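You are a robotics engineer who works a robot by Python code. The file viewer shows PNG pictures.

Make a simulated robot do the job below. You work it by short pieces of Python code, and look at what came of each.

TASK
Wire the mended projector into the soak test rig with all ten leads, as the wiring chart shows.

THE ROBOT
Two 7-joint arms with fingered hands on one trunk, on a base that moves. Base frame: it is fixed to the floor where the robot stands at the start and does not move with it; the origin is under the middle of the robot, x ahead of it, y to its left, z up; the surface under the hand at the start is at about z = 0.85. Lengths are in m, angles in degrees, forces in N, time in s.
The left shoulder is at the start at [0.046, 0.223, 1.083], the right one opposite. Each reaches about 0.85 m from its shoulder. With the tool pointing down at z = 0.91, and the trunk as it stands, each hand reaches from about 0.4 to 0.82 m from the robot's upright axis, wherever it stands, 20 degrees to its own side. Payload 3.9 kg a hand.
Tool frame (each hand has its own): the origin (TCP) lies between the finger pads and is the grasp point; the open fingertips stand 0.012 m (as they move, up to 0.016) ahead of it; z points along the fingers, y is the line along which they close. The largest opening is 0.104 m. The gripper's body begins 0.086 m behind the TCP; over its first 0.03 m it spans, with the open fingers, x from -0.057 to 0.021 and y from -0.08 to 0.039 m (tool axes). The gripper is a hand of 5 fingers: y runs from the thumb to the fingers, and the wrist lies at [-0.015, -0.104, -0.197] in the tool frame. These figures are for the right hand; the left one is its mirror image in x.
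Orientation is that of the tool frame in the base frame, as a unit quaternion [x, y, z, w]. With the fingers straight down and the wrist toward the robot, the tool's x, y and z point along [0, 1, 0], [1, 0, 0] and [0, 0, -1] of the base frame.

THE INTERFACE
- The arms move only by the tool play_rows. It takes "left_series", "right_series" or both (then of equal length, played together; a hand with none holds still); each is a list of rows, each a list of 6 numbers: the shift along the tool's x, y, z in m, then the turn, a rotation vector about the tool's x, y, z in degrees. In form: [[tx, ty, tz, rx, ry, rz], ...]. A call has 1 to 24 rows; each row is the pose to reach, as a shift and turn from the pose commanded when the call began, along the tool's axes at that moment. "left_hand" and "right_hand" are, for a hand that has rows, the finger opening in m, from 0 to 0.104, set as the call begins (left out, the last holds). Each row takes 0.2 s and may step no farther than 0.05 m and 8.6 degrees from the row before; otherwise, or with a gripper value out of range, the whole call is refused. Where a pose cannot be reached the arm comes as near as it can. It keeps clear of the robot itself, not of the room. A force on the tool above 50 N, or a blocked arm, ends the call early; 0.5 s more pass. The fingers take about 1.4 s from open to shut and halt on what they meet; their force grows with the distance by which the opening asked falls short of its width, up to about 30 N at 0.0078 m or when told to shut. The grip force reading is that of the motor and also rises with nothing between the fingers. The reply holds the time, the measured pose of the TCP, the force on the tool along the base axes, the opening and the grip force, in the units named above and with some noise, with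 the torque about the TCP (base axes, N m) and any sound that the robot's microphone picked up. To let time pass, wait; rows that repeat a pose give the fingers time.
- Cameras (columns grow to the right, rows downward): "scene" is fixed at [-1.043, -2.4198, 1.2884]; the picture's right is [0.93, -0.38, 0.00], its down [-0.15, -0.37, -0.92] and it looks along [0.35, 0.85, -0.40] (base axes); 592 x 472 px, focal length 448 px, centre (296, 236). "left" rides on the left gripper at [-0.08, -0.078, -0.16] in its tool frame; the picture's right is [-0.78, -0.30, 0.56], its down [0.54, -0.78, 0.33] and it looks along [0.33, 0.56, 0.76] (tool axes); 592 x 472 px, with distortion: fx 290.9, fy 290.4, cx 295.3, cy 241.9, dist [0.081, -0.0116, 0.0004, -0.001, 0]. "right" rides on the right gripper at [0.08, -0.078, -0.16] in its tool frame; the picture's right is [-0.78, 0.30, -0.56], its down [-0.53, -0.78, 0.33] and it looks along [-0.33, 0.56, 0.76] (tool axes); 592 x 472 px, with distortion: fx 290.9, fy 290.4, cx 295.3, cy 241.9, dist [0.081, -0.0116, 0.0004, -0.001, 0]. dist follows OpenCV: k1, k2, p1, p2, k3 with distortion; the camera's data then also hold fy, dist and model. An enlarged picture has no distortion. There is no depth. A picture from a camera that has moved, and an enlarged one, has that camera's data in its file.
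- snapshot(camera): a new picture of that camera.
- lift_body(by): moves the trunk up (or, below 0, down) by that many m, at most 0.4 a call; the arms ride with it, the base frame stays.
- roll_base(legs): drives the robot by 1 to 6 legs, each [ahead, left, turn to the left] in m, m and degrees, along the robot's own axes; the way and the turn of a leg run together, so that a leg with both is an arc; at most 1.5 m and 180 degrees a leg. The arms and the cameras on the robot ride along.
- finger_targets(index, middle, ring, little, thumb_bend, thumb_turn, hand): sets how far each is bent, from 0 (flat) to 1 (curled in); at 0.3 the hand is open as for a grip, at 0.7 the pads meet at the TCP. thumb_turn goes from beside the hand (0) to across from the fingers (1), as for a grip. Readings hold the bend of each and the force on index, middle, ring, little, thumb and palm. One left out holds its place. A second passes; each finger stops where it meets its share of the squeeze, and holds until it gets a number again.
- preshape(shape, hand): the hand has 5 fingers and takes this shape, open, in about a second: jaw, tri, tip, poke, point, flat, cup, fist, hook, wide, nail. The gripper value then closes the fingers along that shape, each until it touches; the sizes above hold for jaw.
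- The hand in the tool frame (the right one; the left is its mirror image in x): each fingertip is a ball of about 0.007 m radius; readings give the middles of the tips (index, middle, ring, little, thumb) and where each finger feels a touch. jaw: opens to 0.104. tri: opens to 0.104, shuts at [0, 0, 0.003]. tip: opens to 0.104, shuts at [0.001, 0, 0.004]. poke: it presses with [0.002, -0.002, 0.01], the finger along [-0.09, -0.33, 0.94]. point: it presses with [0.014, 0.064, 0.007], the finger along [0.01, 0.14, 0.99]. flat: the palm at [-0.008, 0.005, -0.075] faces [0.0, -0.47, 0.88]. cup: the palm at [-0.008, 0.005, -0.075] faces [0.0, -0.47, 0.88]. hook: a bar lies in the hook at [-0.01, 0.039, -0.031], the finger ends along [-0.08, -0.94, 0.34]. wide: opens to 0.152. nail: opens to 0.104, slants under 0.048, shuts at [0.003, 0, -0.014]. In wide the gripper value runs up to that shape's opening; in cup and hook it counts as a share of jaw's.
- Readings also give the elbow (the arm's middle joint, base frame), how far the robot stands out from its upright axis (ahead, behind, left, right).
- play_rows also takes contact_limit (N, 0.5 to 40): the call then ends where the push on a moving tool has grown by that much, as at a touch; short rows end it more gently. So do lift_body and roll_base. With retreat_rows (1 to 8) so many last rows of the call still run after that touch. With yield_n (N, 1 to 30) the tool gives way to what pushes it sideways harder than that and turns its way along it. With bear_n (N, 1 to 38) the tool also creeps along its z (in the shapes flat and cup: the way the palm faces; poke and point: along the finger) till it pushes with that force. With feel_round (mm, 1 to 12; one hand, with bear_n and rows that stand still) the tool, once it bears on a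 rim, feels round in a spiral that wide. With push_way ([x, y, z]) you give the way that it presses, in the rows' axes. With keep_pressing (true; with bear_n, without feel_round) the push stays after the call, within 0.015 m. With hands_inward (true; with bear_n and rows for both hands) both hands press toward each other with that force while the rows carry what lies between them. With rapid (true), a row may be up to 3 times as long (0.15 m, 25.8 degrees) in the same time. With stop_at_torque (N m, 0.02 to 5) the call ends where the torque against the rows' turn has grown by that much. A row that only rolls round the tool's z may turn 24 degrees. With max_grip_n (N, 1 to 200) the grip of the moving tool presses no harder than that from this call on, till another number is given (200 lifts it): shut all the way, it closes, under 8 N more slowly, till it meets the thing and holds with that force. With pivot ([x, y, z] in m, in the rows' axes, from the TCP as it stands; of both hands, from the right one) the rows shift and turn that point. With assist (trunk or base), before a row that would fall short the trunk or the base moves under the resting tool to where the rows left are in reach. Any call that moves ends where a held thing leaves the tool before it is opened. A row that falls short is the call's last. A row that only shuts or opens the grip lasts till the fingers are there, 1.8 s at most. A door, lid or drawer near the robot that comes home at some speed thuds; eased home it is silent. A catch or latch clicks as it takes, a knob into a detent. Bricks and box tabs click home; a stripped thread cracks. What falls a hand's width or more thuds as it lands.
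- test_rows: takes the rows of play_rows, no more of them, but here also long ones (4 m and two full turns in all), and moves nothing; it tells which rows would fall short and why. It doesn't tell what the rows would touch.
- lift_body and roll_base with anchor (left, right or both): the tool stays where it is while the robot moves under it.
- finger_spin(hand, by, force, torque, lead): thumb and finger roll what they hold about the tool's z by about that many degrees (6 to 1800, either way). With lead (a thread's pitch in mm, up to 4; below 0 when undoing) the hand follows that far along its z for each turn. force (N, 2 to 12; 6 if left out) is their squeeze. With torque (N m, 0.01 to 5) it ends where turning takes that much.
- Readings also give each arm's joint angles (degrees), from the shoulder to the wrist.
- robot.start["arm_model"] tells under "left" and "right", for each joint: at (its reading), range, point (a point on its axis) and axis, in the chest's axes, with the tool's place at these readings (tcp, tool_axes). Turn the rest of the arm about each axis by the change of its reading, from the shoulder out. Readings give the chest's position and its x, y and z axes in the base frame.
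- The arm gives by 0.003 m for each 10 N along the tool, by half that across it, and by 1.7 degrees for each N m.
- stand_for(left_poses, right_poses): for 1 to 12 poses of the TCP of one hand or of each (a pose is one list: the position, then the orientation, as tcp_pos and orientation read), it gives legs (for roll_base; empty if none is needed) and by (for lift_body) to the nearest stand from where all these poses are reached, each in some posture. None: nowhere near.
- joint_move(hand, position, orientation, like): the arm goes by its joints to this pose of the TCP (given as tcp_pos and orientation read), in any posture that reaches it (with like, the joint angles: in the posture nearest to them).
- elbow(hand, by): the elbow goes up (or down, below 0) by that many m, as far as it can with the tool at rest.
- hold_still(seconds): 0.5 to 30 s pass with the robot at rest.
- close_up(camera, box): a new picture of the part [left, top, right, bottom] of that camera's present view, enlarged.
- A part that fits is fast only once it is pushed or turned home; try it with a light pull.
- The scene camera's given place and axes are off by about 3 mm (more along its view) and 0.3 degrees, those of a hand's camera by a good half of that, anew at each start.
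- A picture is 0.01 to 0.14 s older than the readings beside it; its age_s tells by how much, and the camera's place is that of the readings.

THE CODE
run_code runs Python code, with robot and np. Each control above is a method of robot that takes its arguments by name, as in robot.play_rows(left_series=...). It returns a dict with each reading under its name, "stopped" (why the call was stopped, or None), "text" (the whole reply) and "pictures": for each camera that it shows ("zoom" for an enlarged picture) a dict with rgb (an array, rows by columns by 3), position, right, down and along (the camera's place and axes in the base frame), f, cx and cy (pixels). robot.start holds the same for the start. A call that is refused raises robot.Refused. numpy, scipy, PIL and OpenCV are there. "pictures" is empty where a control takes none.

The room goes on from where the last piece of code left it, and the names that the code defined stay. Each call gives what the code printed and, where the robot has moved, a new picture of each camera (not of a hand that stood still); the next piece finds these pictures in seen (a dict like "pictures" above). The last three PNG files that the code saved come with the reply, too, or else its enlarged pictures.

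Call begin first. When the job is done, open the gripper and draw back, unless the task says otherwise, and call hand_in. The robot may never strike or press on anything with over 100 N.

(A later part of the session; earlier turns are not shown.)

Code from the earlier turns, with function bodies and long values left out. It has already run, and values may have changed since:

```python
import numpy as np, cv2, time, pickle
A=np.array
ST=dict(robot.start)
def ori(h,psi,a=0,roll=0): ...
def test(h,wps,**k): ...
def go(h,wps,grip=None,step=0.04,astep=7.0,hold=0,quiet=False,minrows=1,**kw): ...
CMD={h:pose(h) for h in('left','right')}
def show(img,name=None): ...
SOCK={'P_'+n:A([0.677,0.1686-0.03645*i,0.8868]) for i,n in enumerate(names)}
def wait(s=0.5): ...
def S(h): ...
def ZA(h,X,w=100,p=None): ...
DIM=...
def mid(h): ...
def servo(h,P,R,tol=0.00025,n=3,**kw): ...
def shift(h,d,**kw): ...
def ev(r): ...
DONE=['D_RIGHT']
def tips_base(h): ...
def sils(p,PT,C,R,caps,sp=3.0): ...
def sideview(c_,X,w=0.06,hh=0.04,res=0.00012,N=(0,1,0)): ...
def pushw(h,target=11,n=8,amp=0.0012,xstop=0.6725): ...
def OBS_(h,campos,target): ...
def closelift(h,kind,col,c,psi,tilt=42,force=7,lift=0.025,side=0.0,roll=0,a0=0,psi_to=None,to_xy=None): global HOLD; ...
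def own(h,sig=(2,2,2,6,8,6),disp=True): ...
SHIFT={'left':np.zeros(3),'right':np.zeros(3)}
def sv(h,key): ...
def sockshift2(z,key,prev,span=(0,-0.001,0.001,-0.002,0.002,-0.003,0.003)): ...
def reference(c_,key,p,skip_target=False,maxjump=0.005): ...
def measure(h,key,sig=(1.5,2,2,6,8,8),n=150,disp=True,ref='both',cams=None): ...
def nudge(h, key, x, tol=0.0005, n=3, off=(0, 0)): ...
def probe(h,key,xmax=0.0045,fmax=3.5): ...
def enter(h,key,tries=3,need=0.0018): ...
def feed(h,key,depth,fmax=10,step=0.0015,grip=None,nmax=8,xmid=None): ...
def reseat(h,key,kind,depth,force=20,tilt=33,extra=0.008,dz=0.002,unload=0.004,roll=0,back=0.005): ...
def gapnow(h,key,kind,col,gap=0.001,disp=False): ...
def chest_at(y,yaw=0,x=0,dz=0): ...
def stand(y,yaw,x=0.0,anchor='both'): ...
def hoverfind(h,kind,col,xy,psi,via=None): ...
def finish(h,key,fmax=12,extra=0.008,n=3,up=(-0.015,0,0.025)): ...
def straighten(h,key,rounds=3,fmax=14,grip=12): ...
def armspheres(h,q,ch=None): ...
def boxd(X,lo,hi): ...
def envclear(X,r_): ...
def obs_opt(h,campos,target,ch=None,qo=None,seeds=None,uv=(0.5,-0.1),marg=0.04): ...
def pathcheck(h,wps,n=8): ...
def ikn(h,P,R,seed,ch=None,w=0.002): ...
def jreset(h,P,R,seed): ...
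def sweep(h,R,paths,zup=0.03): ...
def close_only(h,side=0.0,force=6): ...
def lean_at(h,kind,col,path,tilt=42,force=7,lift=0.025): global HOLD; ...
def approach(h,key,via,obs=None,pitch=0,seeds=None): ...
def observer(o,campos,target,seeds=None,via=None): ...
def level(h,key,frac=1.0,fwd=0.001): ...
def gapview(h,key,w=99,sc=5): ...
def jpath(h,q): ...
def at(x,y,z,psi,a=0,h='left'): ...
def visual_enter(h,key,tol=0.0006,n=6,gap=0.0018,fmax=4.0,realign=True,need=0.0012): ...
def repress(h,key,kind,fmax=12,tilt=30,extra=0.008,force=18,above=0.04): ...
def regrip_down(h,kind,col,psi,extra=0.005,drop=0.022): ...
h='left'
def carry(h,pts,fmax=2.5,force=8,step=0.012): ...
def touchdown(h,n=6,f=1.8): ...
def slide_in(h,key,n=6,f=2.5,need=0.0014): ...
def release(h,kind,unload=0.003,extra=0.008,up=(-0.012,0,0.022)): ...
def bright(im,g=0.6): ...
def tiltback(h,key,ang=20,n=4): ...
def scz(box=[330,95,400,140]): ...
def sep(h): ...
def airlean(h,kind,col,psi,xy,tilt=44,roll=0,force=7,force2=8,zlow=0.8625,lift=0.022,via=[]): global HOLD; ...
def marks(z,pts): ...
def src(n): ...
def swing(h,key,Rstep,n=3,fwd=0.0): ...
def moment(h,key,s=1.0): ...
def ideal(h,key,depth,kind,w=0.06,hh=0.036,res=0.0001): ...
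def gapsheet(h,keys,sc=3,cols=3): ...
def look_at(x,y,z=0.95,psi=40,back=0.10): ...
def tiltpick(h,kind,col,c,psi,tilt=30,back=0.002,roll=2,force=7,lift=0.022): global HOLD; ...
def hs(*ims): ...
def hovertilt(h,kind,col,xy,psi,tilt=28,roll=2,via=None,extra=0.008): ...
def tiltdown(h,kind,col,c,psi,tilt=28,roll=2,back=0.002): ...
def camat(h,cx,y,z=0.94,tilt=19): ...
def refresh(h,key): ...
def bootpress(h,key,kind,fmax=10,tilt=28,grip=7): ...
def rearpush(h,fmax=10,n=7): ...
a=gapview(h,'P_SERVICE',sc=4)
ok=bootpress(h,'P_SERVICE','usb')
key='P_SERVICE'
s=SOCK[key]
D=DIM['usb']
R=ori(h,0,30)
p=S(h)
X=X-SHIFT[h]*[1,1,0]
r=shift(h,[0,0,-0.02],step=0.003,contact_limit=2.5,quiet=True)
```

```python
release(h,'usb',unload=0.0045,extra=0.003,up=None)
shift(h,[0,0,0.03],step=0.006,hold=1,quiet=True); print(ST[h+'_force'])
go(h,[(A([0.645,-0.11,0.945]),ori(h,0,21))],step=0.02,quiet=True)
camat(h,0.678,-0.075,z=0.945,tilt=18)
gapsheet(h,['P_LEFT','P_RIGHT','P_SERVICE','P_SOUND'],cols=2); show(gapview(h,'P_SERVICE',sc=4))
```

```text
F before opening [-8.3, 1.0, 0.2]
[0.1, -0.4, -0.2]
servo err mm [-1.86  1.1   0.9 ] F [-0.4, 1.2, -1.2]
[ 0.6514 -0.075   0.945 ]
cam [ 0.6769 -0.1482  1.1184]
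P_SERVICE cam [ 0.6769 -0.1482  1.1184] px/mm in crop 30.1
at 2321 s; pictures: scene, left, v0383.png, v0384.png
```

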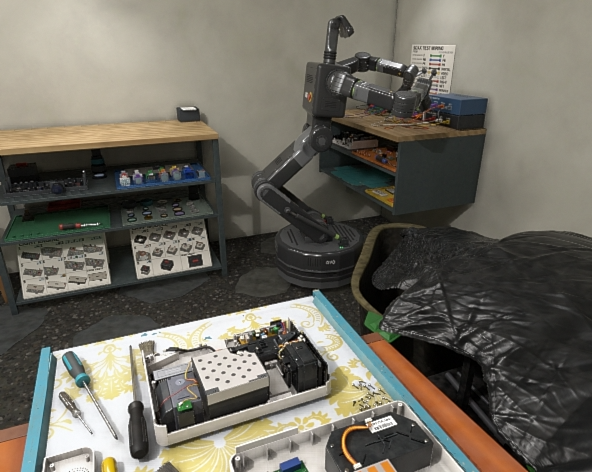

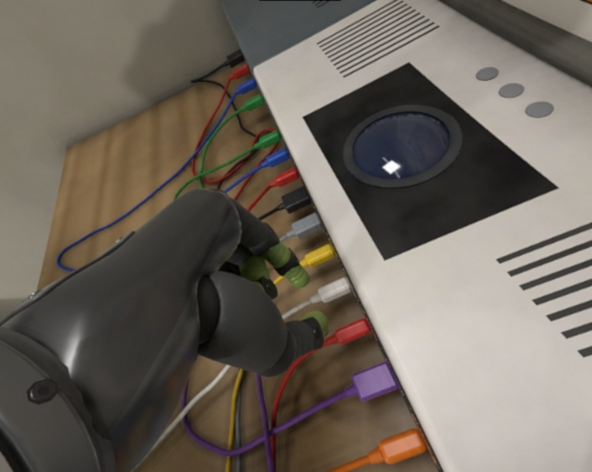

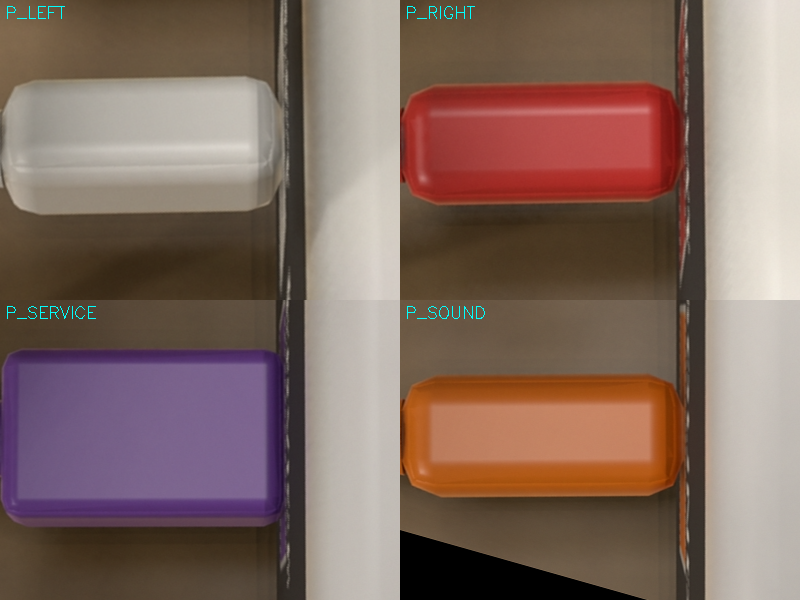

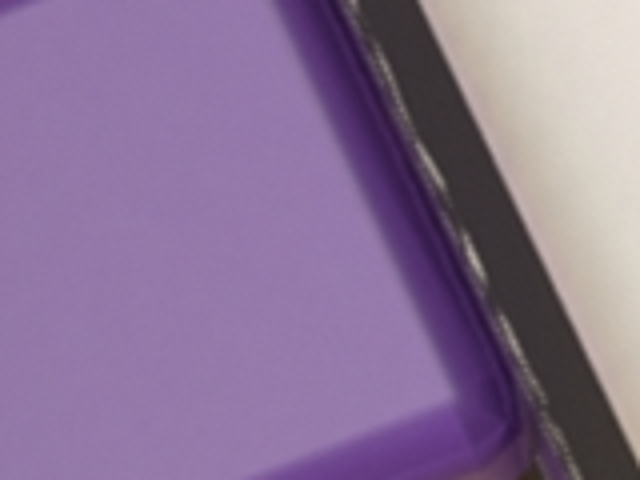

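```python
def sidepress(h,key,kind,tilt=30,fmax=11.5,extra=0.006,grip=14,dz=0.001):
    s=SOCK[key]; D=DIM[kind]; R=ori(h,0,tilt); X=s+[-0.0005-D['L']/2-0.004,0,dz]
    wp=[(X+[0,0,0.05]-R@mid(h),R),(X+[0,0,0.024]-R@mid(h),R)]; t=test(h,wp).split('\n')[0]; assert 'every' in t,t
    go(h,wp,quiet=True,hold=3,astep=4,step=0.02,grip=D['W']+extra); wait()
    p=S(h); reference(h,key,p,skip_target=True,maxjump=0.006); print(SHIFT[h])
    X=X-SHIFT[h]*[1,1,0]; servo(h,X+[0,0,0.02]-R@mid(h),R,tol=0.0006,n=2)
    r=shift(h,[0,0,-0.02],step=0.003,contact_limit=2.5,quiet=True); print('down',bool(r['stopped']),tips_base(h),ST[h+'_force'],ST[h+'_finger forces'])
    if r['stopped']: return False
    shift(h,[0,0,0],grip=0.0,max_grip_n=grip,hold=3,quiet=True); print(ST[h+'_force'],ST[h+'_finger forces'],sep(h))
    for i in range(8):
        F=A(ST[h+'_force']); d=A([0.0013,0,0.0]); d[1:]=np.where(np.abs(F[1:])>1.2,np.clip(0.00012*F[1:],-0.0004,0.0004),0)
        shift(h,d,hold=2,quiet=True); print(ST[h+'_force'],sep(h),tips_base(h))
        if -ST[h+'_force'][0]>fmax: break
    ideal(h,key,D['nl'],kind); return True
shift(h,[-0.012,0,0.005],quiet=True); go(h,[(A([0.64,0.134,0.95]),ori(h,0,24))],step=0.03,quiet=True)
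key='P_PB'; ok=sidepress(h,key,'rca')
```

```text
left keeps old shift
[ 0.0006 -0.0002  0.0001]
servo err mm [ 0.28 -1.2  -1.61] F [-0.7, 0.2, -0.6]
down False (array([0.6657, 0.1495, 0.8824]), array([0.6651, 0.116 , 0.8828])) [0.6, 1.4, 0.3] [0.0, 0.1, 0.1, 0.1, 0.2, 0.1]
[0.9, 1.9, -0.3] [14.3, 0.0, 0.1, 0.0, 13.3, 0.0] 22.1
[-2.0, 1.6, 1.0] 21.0 (array([0.6666, 0.1448, 0.8828]), array([0.6659, 0.1238, 0.8836]))
[-3.1, -0.2, -0.6] 21.0 (array([0.6678, 0.1452, 0.8825]), array([0.6672, 0.1242, 0.8833]))
[-5.6, 2.5, -1.0] 21.0 (array([0.6673, 0.1436, 0.883 ]), array([0.6648, 0.1228, 0.883 ]))
[-6.7, 1.9, 0.5] 21.0 (array([0.6675, 0.144 , 0.8831]), array([0.665 , 0.1232, 0.8831]))
[-8.5, 0.6, -0.8] 21.0 (array([0.6684, 0.1453, 0.8835]), array([0.6659, 0.1245, 0.8835]))
[-12.2, 0.2, 0.5] 21.0 (array([0.6688, 0.1454, 0.8834]), array([0.6663, 0.1246, 0.8834]))
at 2336 s; pictures: scene, left, v0385.png
```

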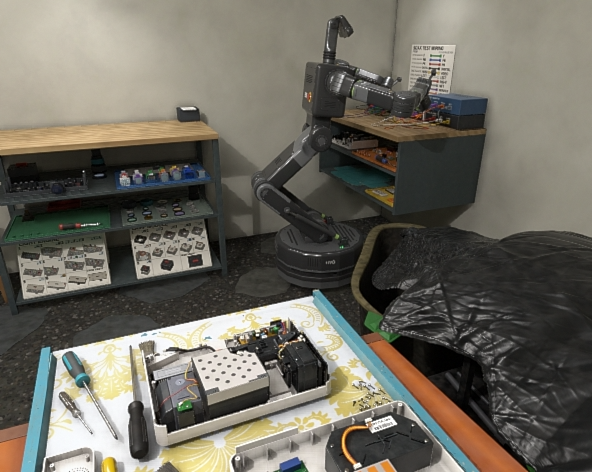

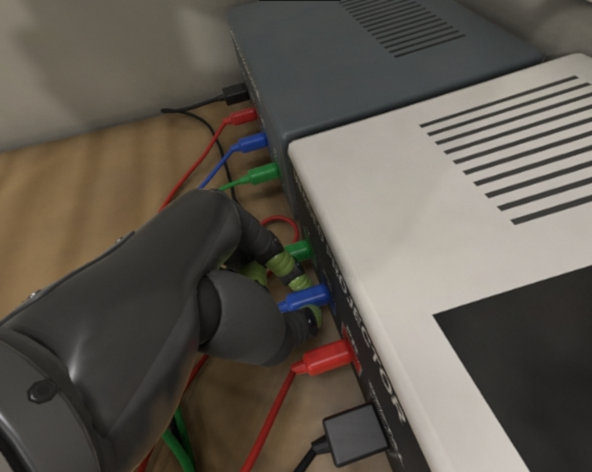

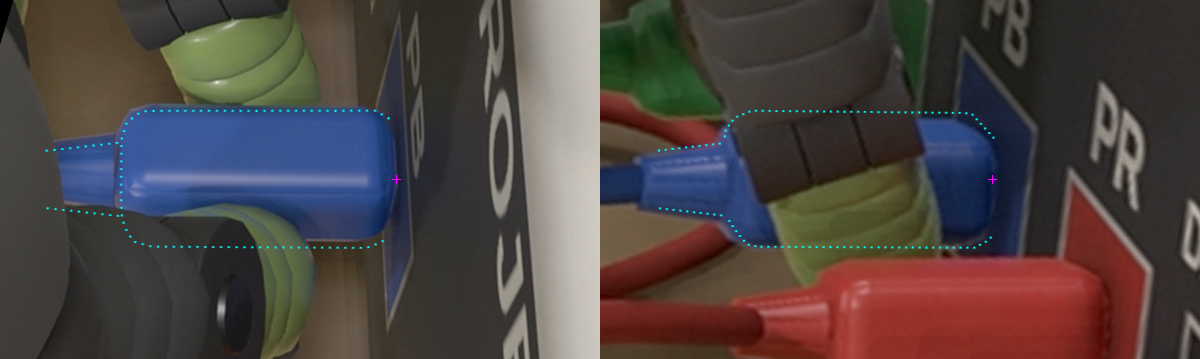

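```python
release(h,'rca',unload=0.004,extra=0.004,up=None)
shift(h,[0,0,0.03],step=0.006,hold=1,quiet=True); print(ST[h+'_force'])
go(h,[(A([0.645,0.14,0.945]),ori(h,0,21))],step=0.02,quiet=True)
camat(h,0.678,0.15,z=0.945,tilt=18)
gapsheet(h,['P_Y','P_PB','P_PR','P_DIGITAL'],cols=2)
```

```text
F before opening [-5.7, 0.4, -0.3]
[-1.0, -0.2, -0.6]
servo err mm [-0.26  0.8   0.2 ] F [-0.4, -0.8, 0.6]
[0.6514 0.15   0.945 ]
cam [0.6776 0.0738 1.12  ]
at 2343 s; pictures: scene, left, v0386.png
```

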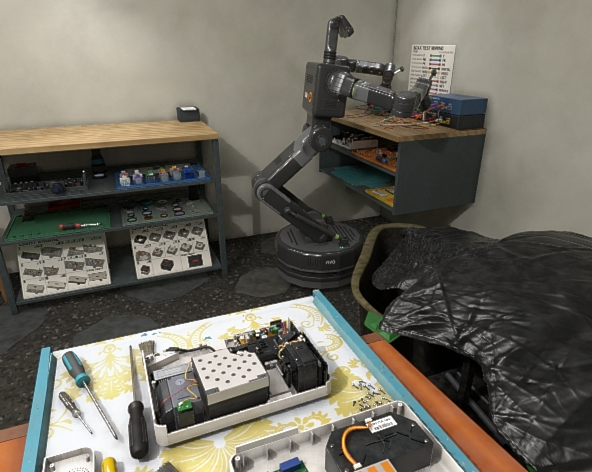

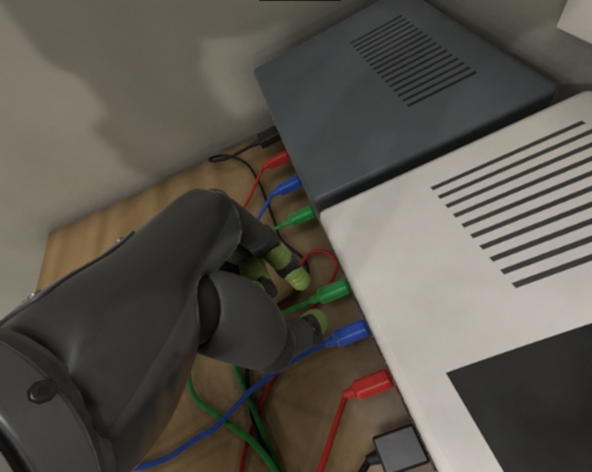

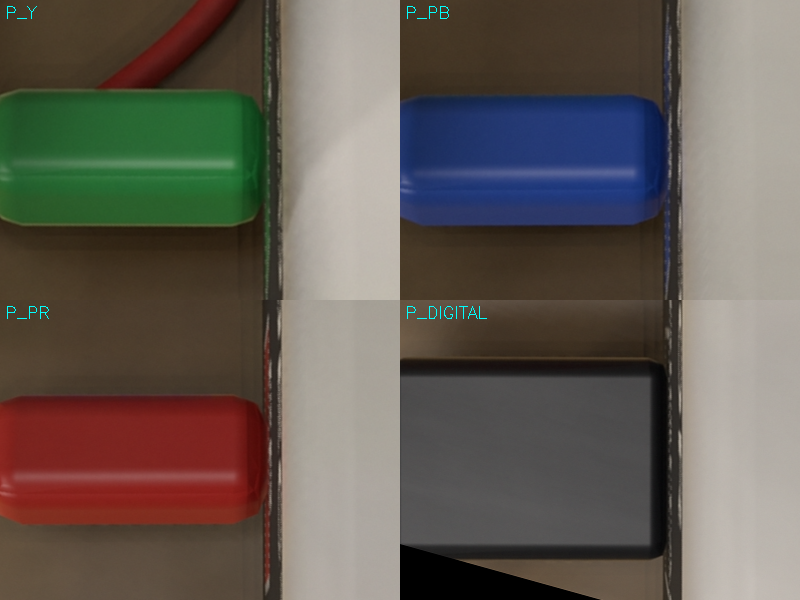

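```python
shift(h,[-0.008,0,0.003],quiet=True); go(h,[(A([0.643,0.07,0.948]),ori(h,0,18))],step=0.03,quiet=True)
camat(h,0.678,0.055,z=0.945,tilt=18)
gapsheet(h,['P_DIGITAL','P_NET','P_VIDEO'],cols=3)
wp=[(A([0.60,0.03,1.0]),ori(h,0,18)),(A([0.57,-0.15,1.04]),ori(h,0,15))]; t=test(h,wp).split('\n')[0]; assert 'every' in t,t
go(h,wp,step=0.03,quiet=True)
P,R,q=obs_opt('right',(0.45,-0.72,1.12),(0.66,-0.3,0.92)); wpr=[(P,R)]; w=pathcheck('right',wpr); t=test('right',wpr).split('\n')[0]; print(t[:80])
assert 'every' in t and w[0]>0.01
go('right',wpr,step=0.03,astep=6)
stand(-0.235,-24)
P,R,q=obs_opt('left',(0.677,-0.33,1.18),SOCK['M_SOUND']+[-0.01,0,0.0]); t=test(h,[(P,R)]).split('\n')[0]; print(t[:100]); w=pathcheck(h,[(P,R)])
if 'every' in t and w[1]>0.01 and w[0]>0.005:
    go(h,[(P,R)],step=0.025,astep=5,hold=1); wait()
    gapsheet(h,['D_VIDEO','D_LEFT','D_RIGHT','M_NET','M_SOUND','M_SERVICE'])
```

```text
servo err mm [1.04 0.7  0.9 ] F [0.2, 1.0, -0.4]
[0.6514 0.055  0.945 ]
cam [ 0.6793 -0.0216  1.12  ]
q [ 73.  69. -61.  98. -64.  57. -79.] cam [ 0.45   -0.7199  1.12  ] img [0.47 0.09] clear 0.104 other 0.307 tcp [ 0.4646 -0.5695  0.9966]
path: env 0.064 other 0.197 ikerr 0.0 end q [ 73.  69. -61.  98. -64.  57. -79.]
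every row is in reach
right P=[ 0.4643 -0.5686  0.9975] F=[0.7, -0.1, -0.2] gap=0.0219 gf=0.1 q=[71.2, 69.5, -59.4, 99.6, -65.1, 57.2, -77.6]
base None [0.0042, -0.2337, -24.1] [0.6, 0.404, 0.482, 0.539]
elbows [0.396, 0.0298, 1.2786] [0.0472, -0.7635, 1.0505]
q [ 120.   23. -111.   68.  -70.   96.  -31.] cam [ 0.6768 -0.3299  1.18  ] img [0.45 0.01] clear 0.025 other 0.219 tcp [ 0.5947 -0.3282  1.003 ]
every row is in reach
path: env 0.025 other 0.219 ikerr 0.0 end q [ 120.   23. -112.   68.  -69.   96.  -31.]
left P=[ 0.5932 -0.328   1.0003] F=[0.4, 0.2, 0.5] gap=0.0153 gf=0.2 q=[119.4, 23.7, -110.4, 69.1, -70.3, 96.9, -30.3]
cam [ 0.6761 -0.3286  1.1739]
at 2357 s; pictures: scene, right, left, v0387.png, v0388.png
```

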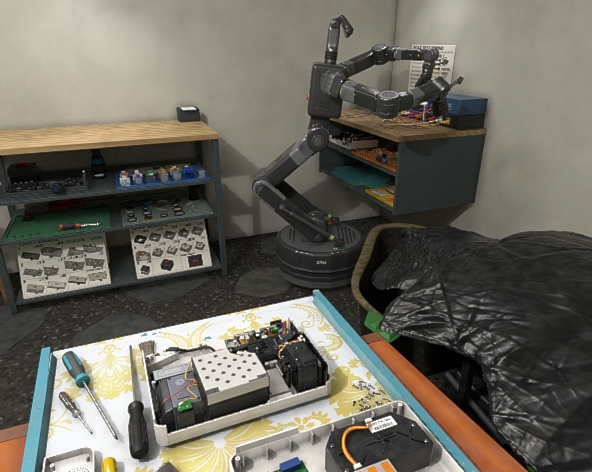

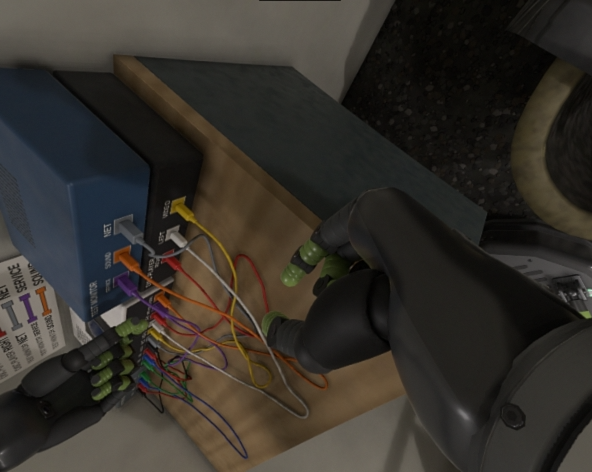

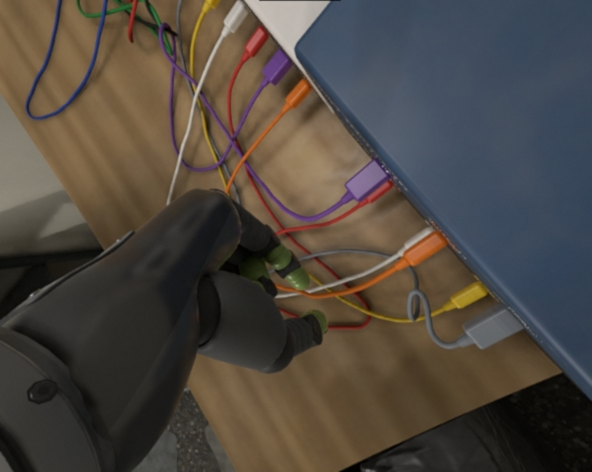

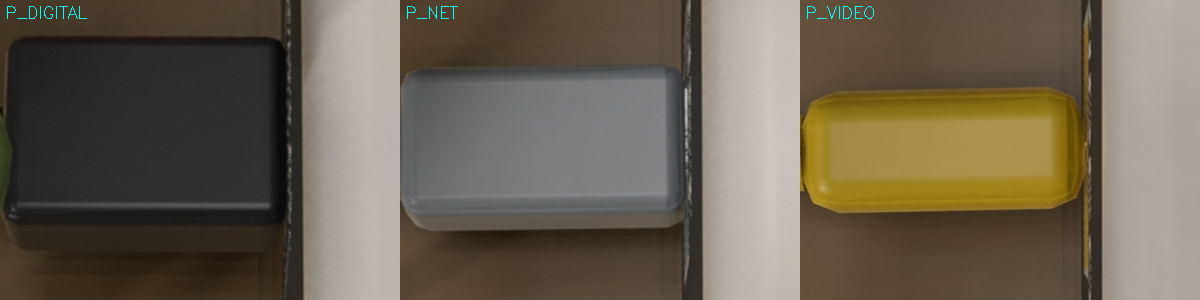

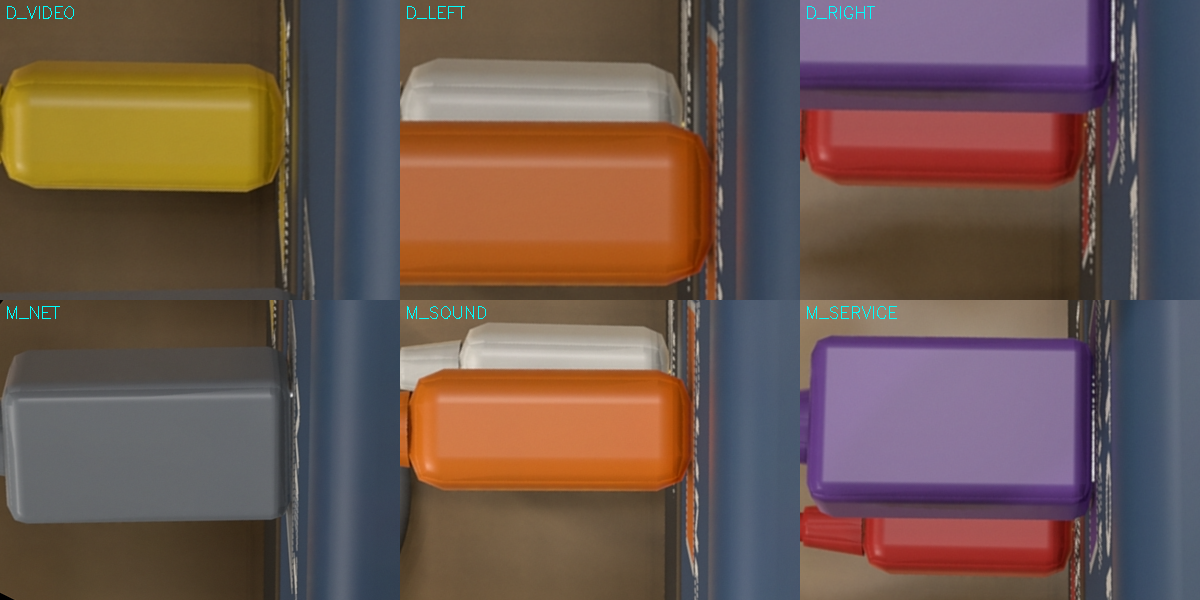

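```python
P,R,q=obs_opt('left',(0.677,-0.415,1.175),SOCK['D_LEFT']+[-0.01,0,0.03]); t=test(h,[(P,R)]).split('\n')[0]; print(t[:100]); w=pathcheck(h,[(P,R)])
if 'every' in t and w[1]>0.01 and w[0]>0.005:
    go(h,[(P,R)],step=0.025,astep=5,hold=1); wait()
    gapsheet(h,['D_LEFT','D_RIGHT','M_NET']); show(hs(gapview(h,'D_LEFT',sc=4),gapview(h,'D_RIGHT',sc=4)))
```

```text
q [ 115.   10. -107.   49.  -67.  101.  -42.] cam [ 0.6765 -0.4145  1.1749] img [ 0.25 -0.35] clear 0.039 other 0.144 tcp [ 0.5769 -0.4072  1.0073]
every row is in reach
path: env 0.030 other 0.144 ikerr 0.0 end q [ 115.   10. -107.   49.  -66.  101.  -42.]
left P=[ 0.5766 -0.4079  1.0059] F=[0.8, 0.3, 0.4] gap=0.0153 gf=0.0 q=[114.8, 9.8, -106.6, 49.8, -66.6, 101.2, -41.8]
cam [ 0.6777 -0.4138  1.1701]
D_LEFT cam [ 0.6777 -0.4138  1.1701] px/mm in crop 24.1
D_RIGHT cam [ 0.6777 -0.4138  1.1701] px/mm in crop 22.6
at 2359 s; pictures: scene, left, v0389.png, v0390.png
```

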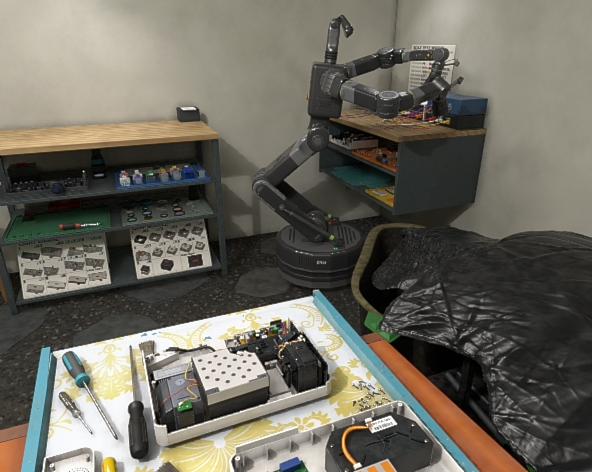

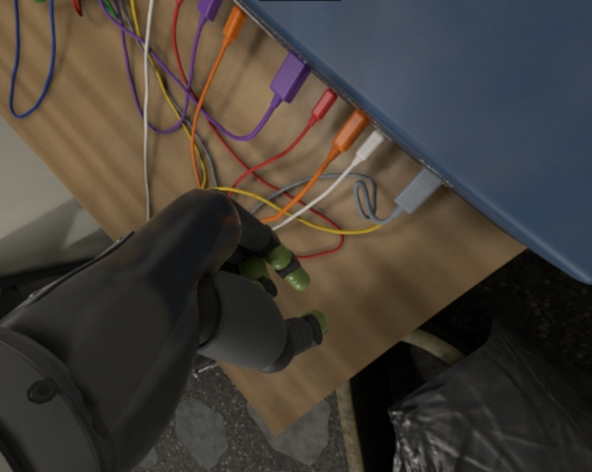

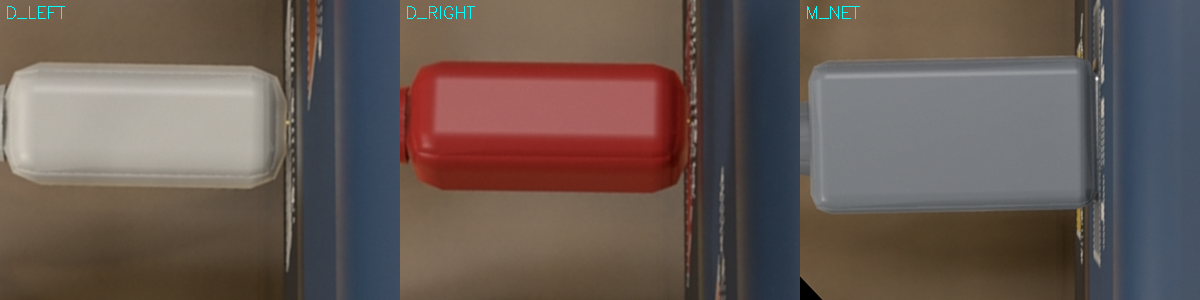

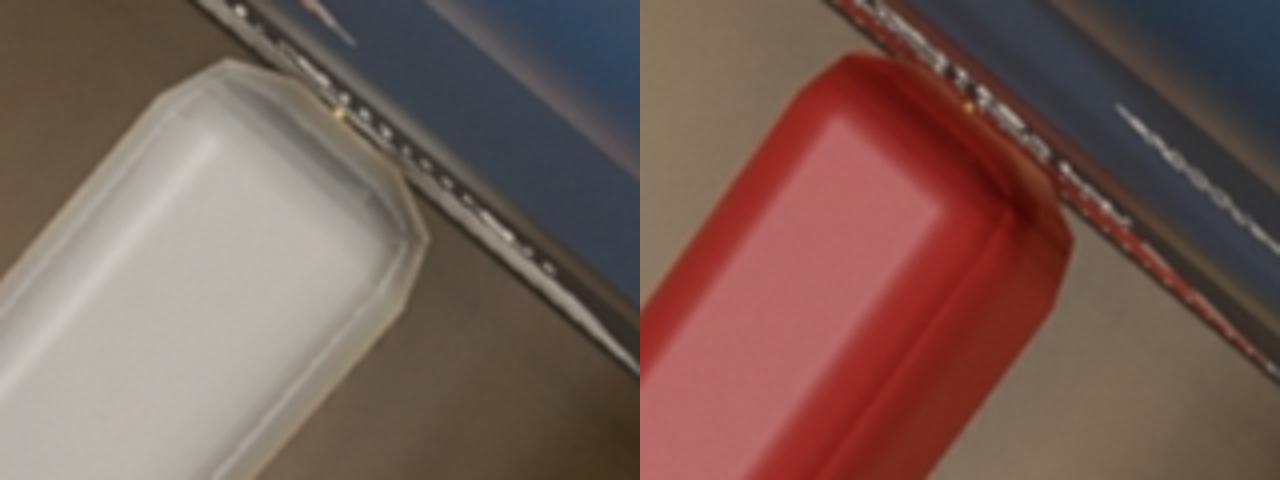

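```python
wp=[(A([0.54,-0.33,1.06]),ori(h,0,15)),(A([0.50,-0.12,1.09]),ori(h,0,40))]; t=test(h,wp).split('\n')[0]; print(t[:120]); w=pathcheck(h,wp); assert 'every' in t
go(h,wp,step=0.03,astep=6,hold=1)
stand(-0.235,-8)
P,R,q=obs_opt('left',(0.40,0.0,1.25),(0.72,0.0,1.0),uv=(0.45,-0.35)); t=test(h,[(P,R)]).split('\n')[0]; print(t[:100]); w=pathcheck(h,[(P,R)])
if 'every' in t and w[0]>0.02 and w[1]>0.02: go(h,[(P,R)],step=0.03,astep=6,hold=1)
wait(); pl=S('left'); show(pl['rgb'])
show(robot.close_up(camera='scene',box=[400,35,470,100])['pictures']['zoom']['rgb'])
```

```text
every row is in reach
path: env 0.049 other 0.149 ikerr 0.0 end q [ 152.   39. -128.  127.  -87.  112.   14.]
left P=[ 0.5006 -0.12    1.0871] F=[0.2, 0.3, -0.1] gap=0.0153 gf=0.0 q=[155.4, 37.1, -132.1, 127.6, -85.2, 107.9, 13.8]
base None [0.0003, -0.236, -8.1] [0.529, 0.404, 0.394, 0.607]
elbows [0.2897, 0.0453, 1.3375] [0.0481, -0.7897, 1.0741]
q [ 148.   62. -119.  136.  -98.   80.   22.] cam [ 0.4001 -0.0001  1.2501] img [ 0.58 -0.23] clear 0.162 other 0.452 tcp [ 0.4688 -0.0697  1.0813]
every row is in reach
path: env 0.162 other 0.360 ikerr 0.0 end q [ 149.   62. -119.  136.  -97.   79.   22.]
left P=[ 0.4708 -0.0682  1.0825] F=[-0.6, 0.4, -0.4] gap=0.0153 gf=0.0 q=[145.9, 63.3, -115.6, 136.3, -98.1, 81.1, 21.2]
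at 2369 s; pictures: scene, left, v0391.png, v0392.png
```

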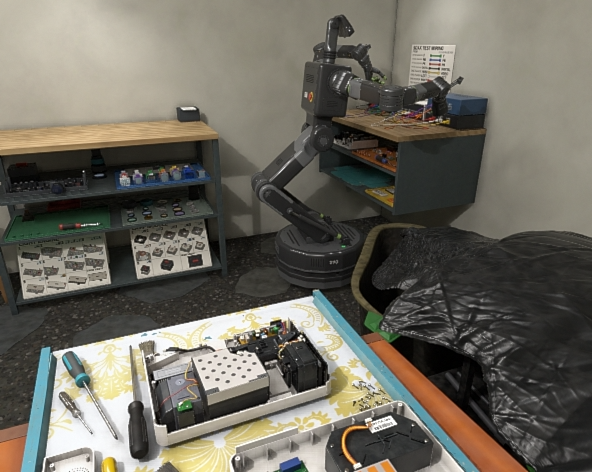

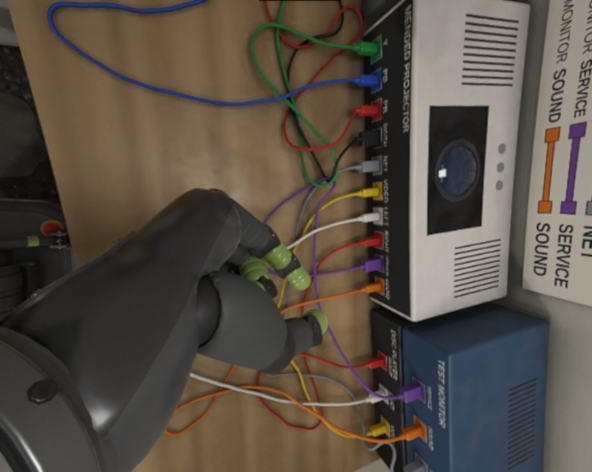

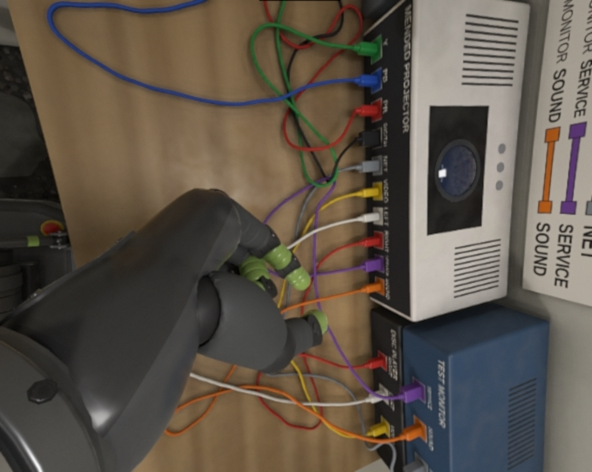

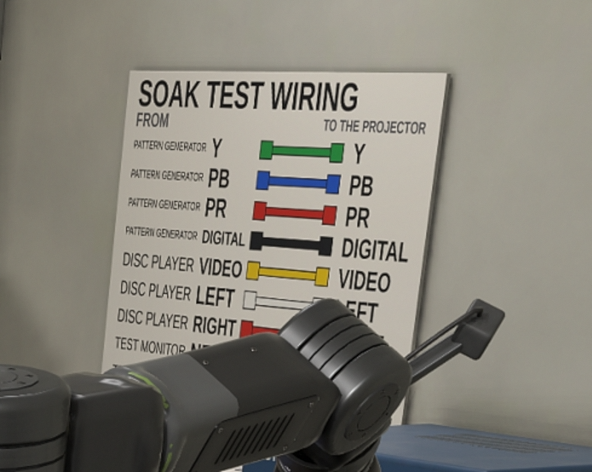

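```python
for hh_,d in (('right',[-0.05,0,0.07]),('left',[0.0,0.0,0.03])):
    wp=[(CMD[hh_][0]+d,CMD[hh_][1])]; t=test(hh_,wp).split('\n')[0]; print(hh_,t[:80])
    if 'every' not in t: wp=[CMD[hh_]]
    go(hh_,wp,grip=0.09,step=0.02,hold=6)
p0=S('left'); r=wait(8); p1=S('left'); print(ST['left_force'],ST['right_force'],ST['left_finger forces'],ST['right_finger forces'],ev(r))
print(np.abs(p0['rgb'].astype(int)-p1['rgb']).mean())
show(hs(p1['rgb'],S('right')['rgb']))
show(robot.close_up(camera='scene',box=[320,30,500,175])['pictures']['zoom']['rgb'])
print(len(set(DONE)),sorted(set(SOCK)-set(DONE)))
```

```text
right every row is in reach
right P=[ 0.4136 -0.5695  1.0663] F=[-0.9, 0.6, 0.2] gap=0.0909 gf=0.1 q=[72.6, 84.3, -53.3, 110.3, -58.3, 60.5, -72.0]
left every row is in reach
left P=[ 0.4692 -0.0683  1.1121] F=[-0.5, 0.4, -0.6] gap=0.0897 gf=0.2 q=[148.4, 62.4, -112.4, 133.1, -92.9, 83.6, 18.1]
[0.8, -1.1, 0.0] [0.0, -0.1, 0.0] [0.0, 0.1, 0.1, 0.0, 0.0, 0.1] [0.0, 0.0, 0.1, 0.0, 0.1, 0.0] []
1.2546739005955108
20 []
at 2382 s; pictures: scene, right, left, v0393.png, v0394.png
```

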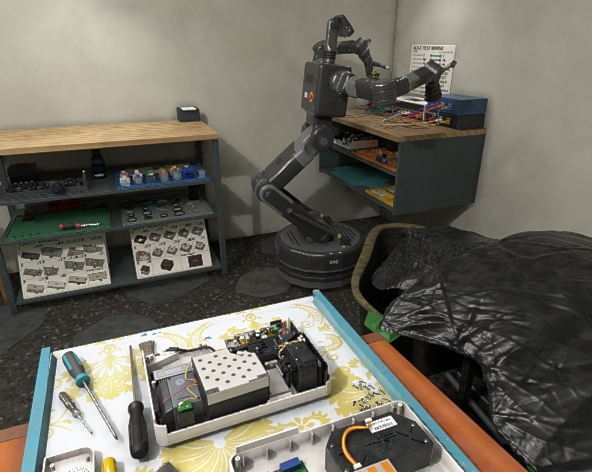

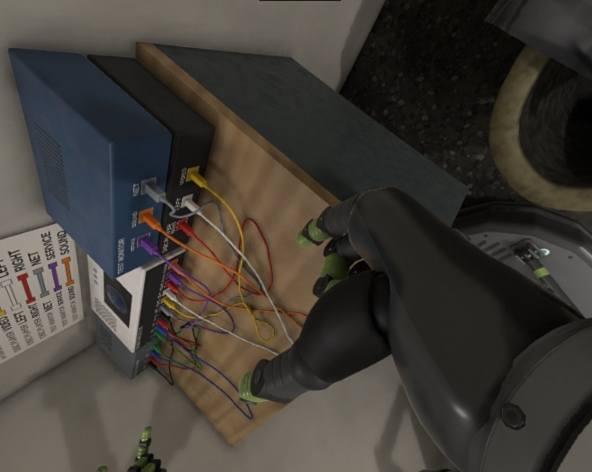

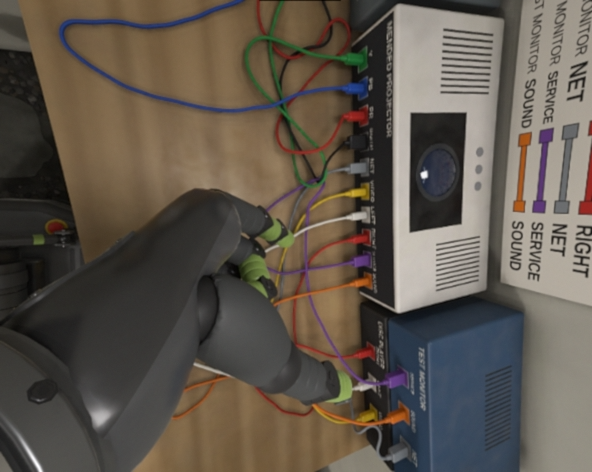

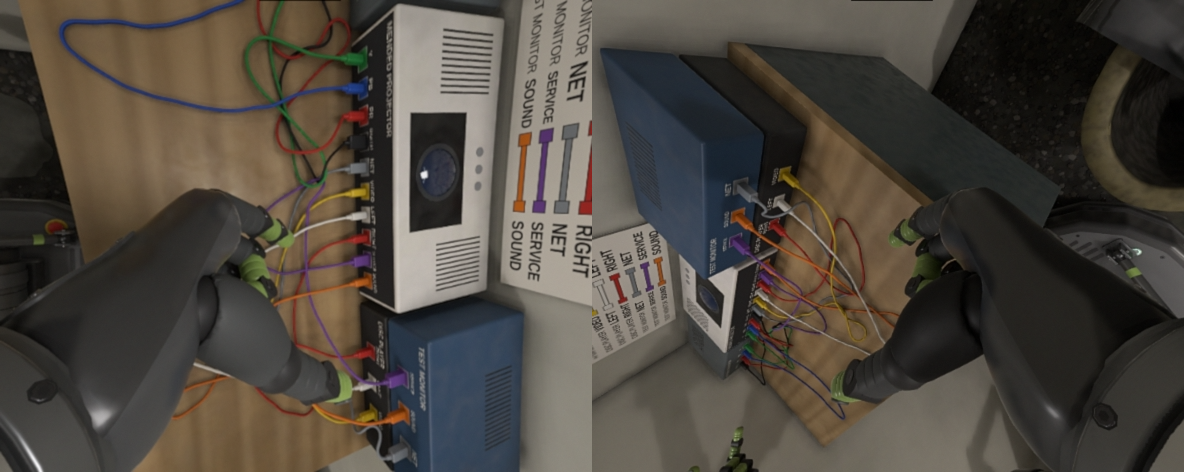

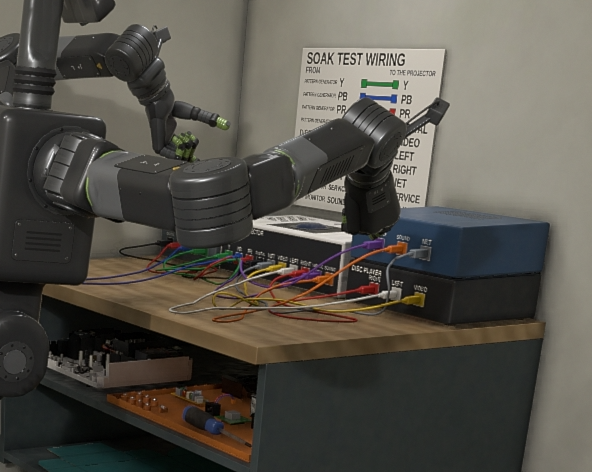

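Request:
hand_in()

```text
Handed in.
```

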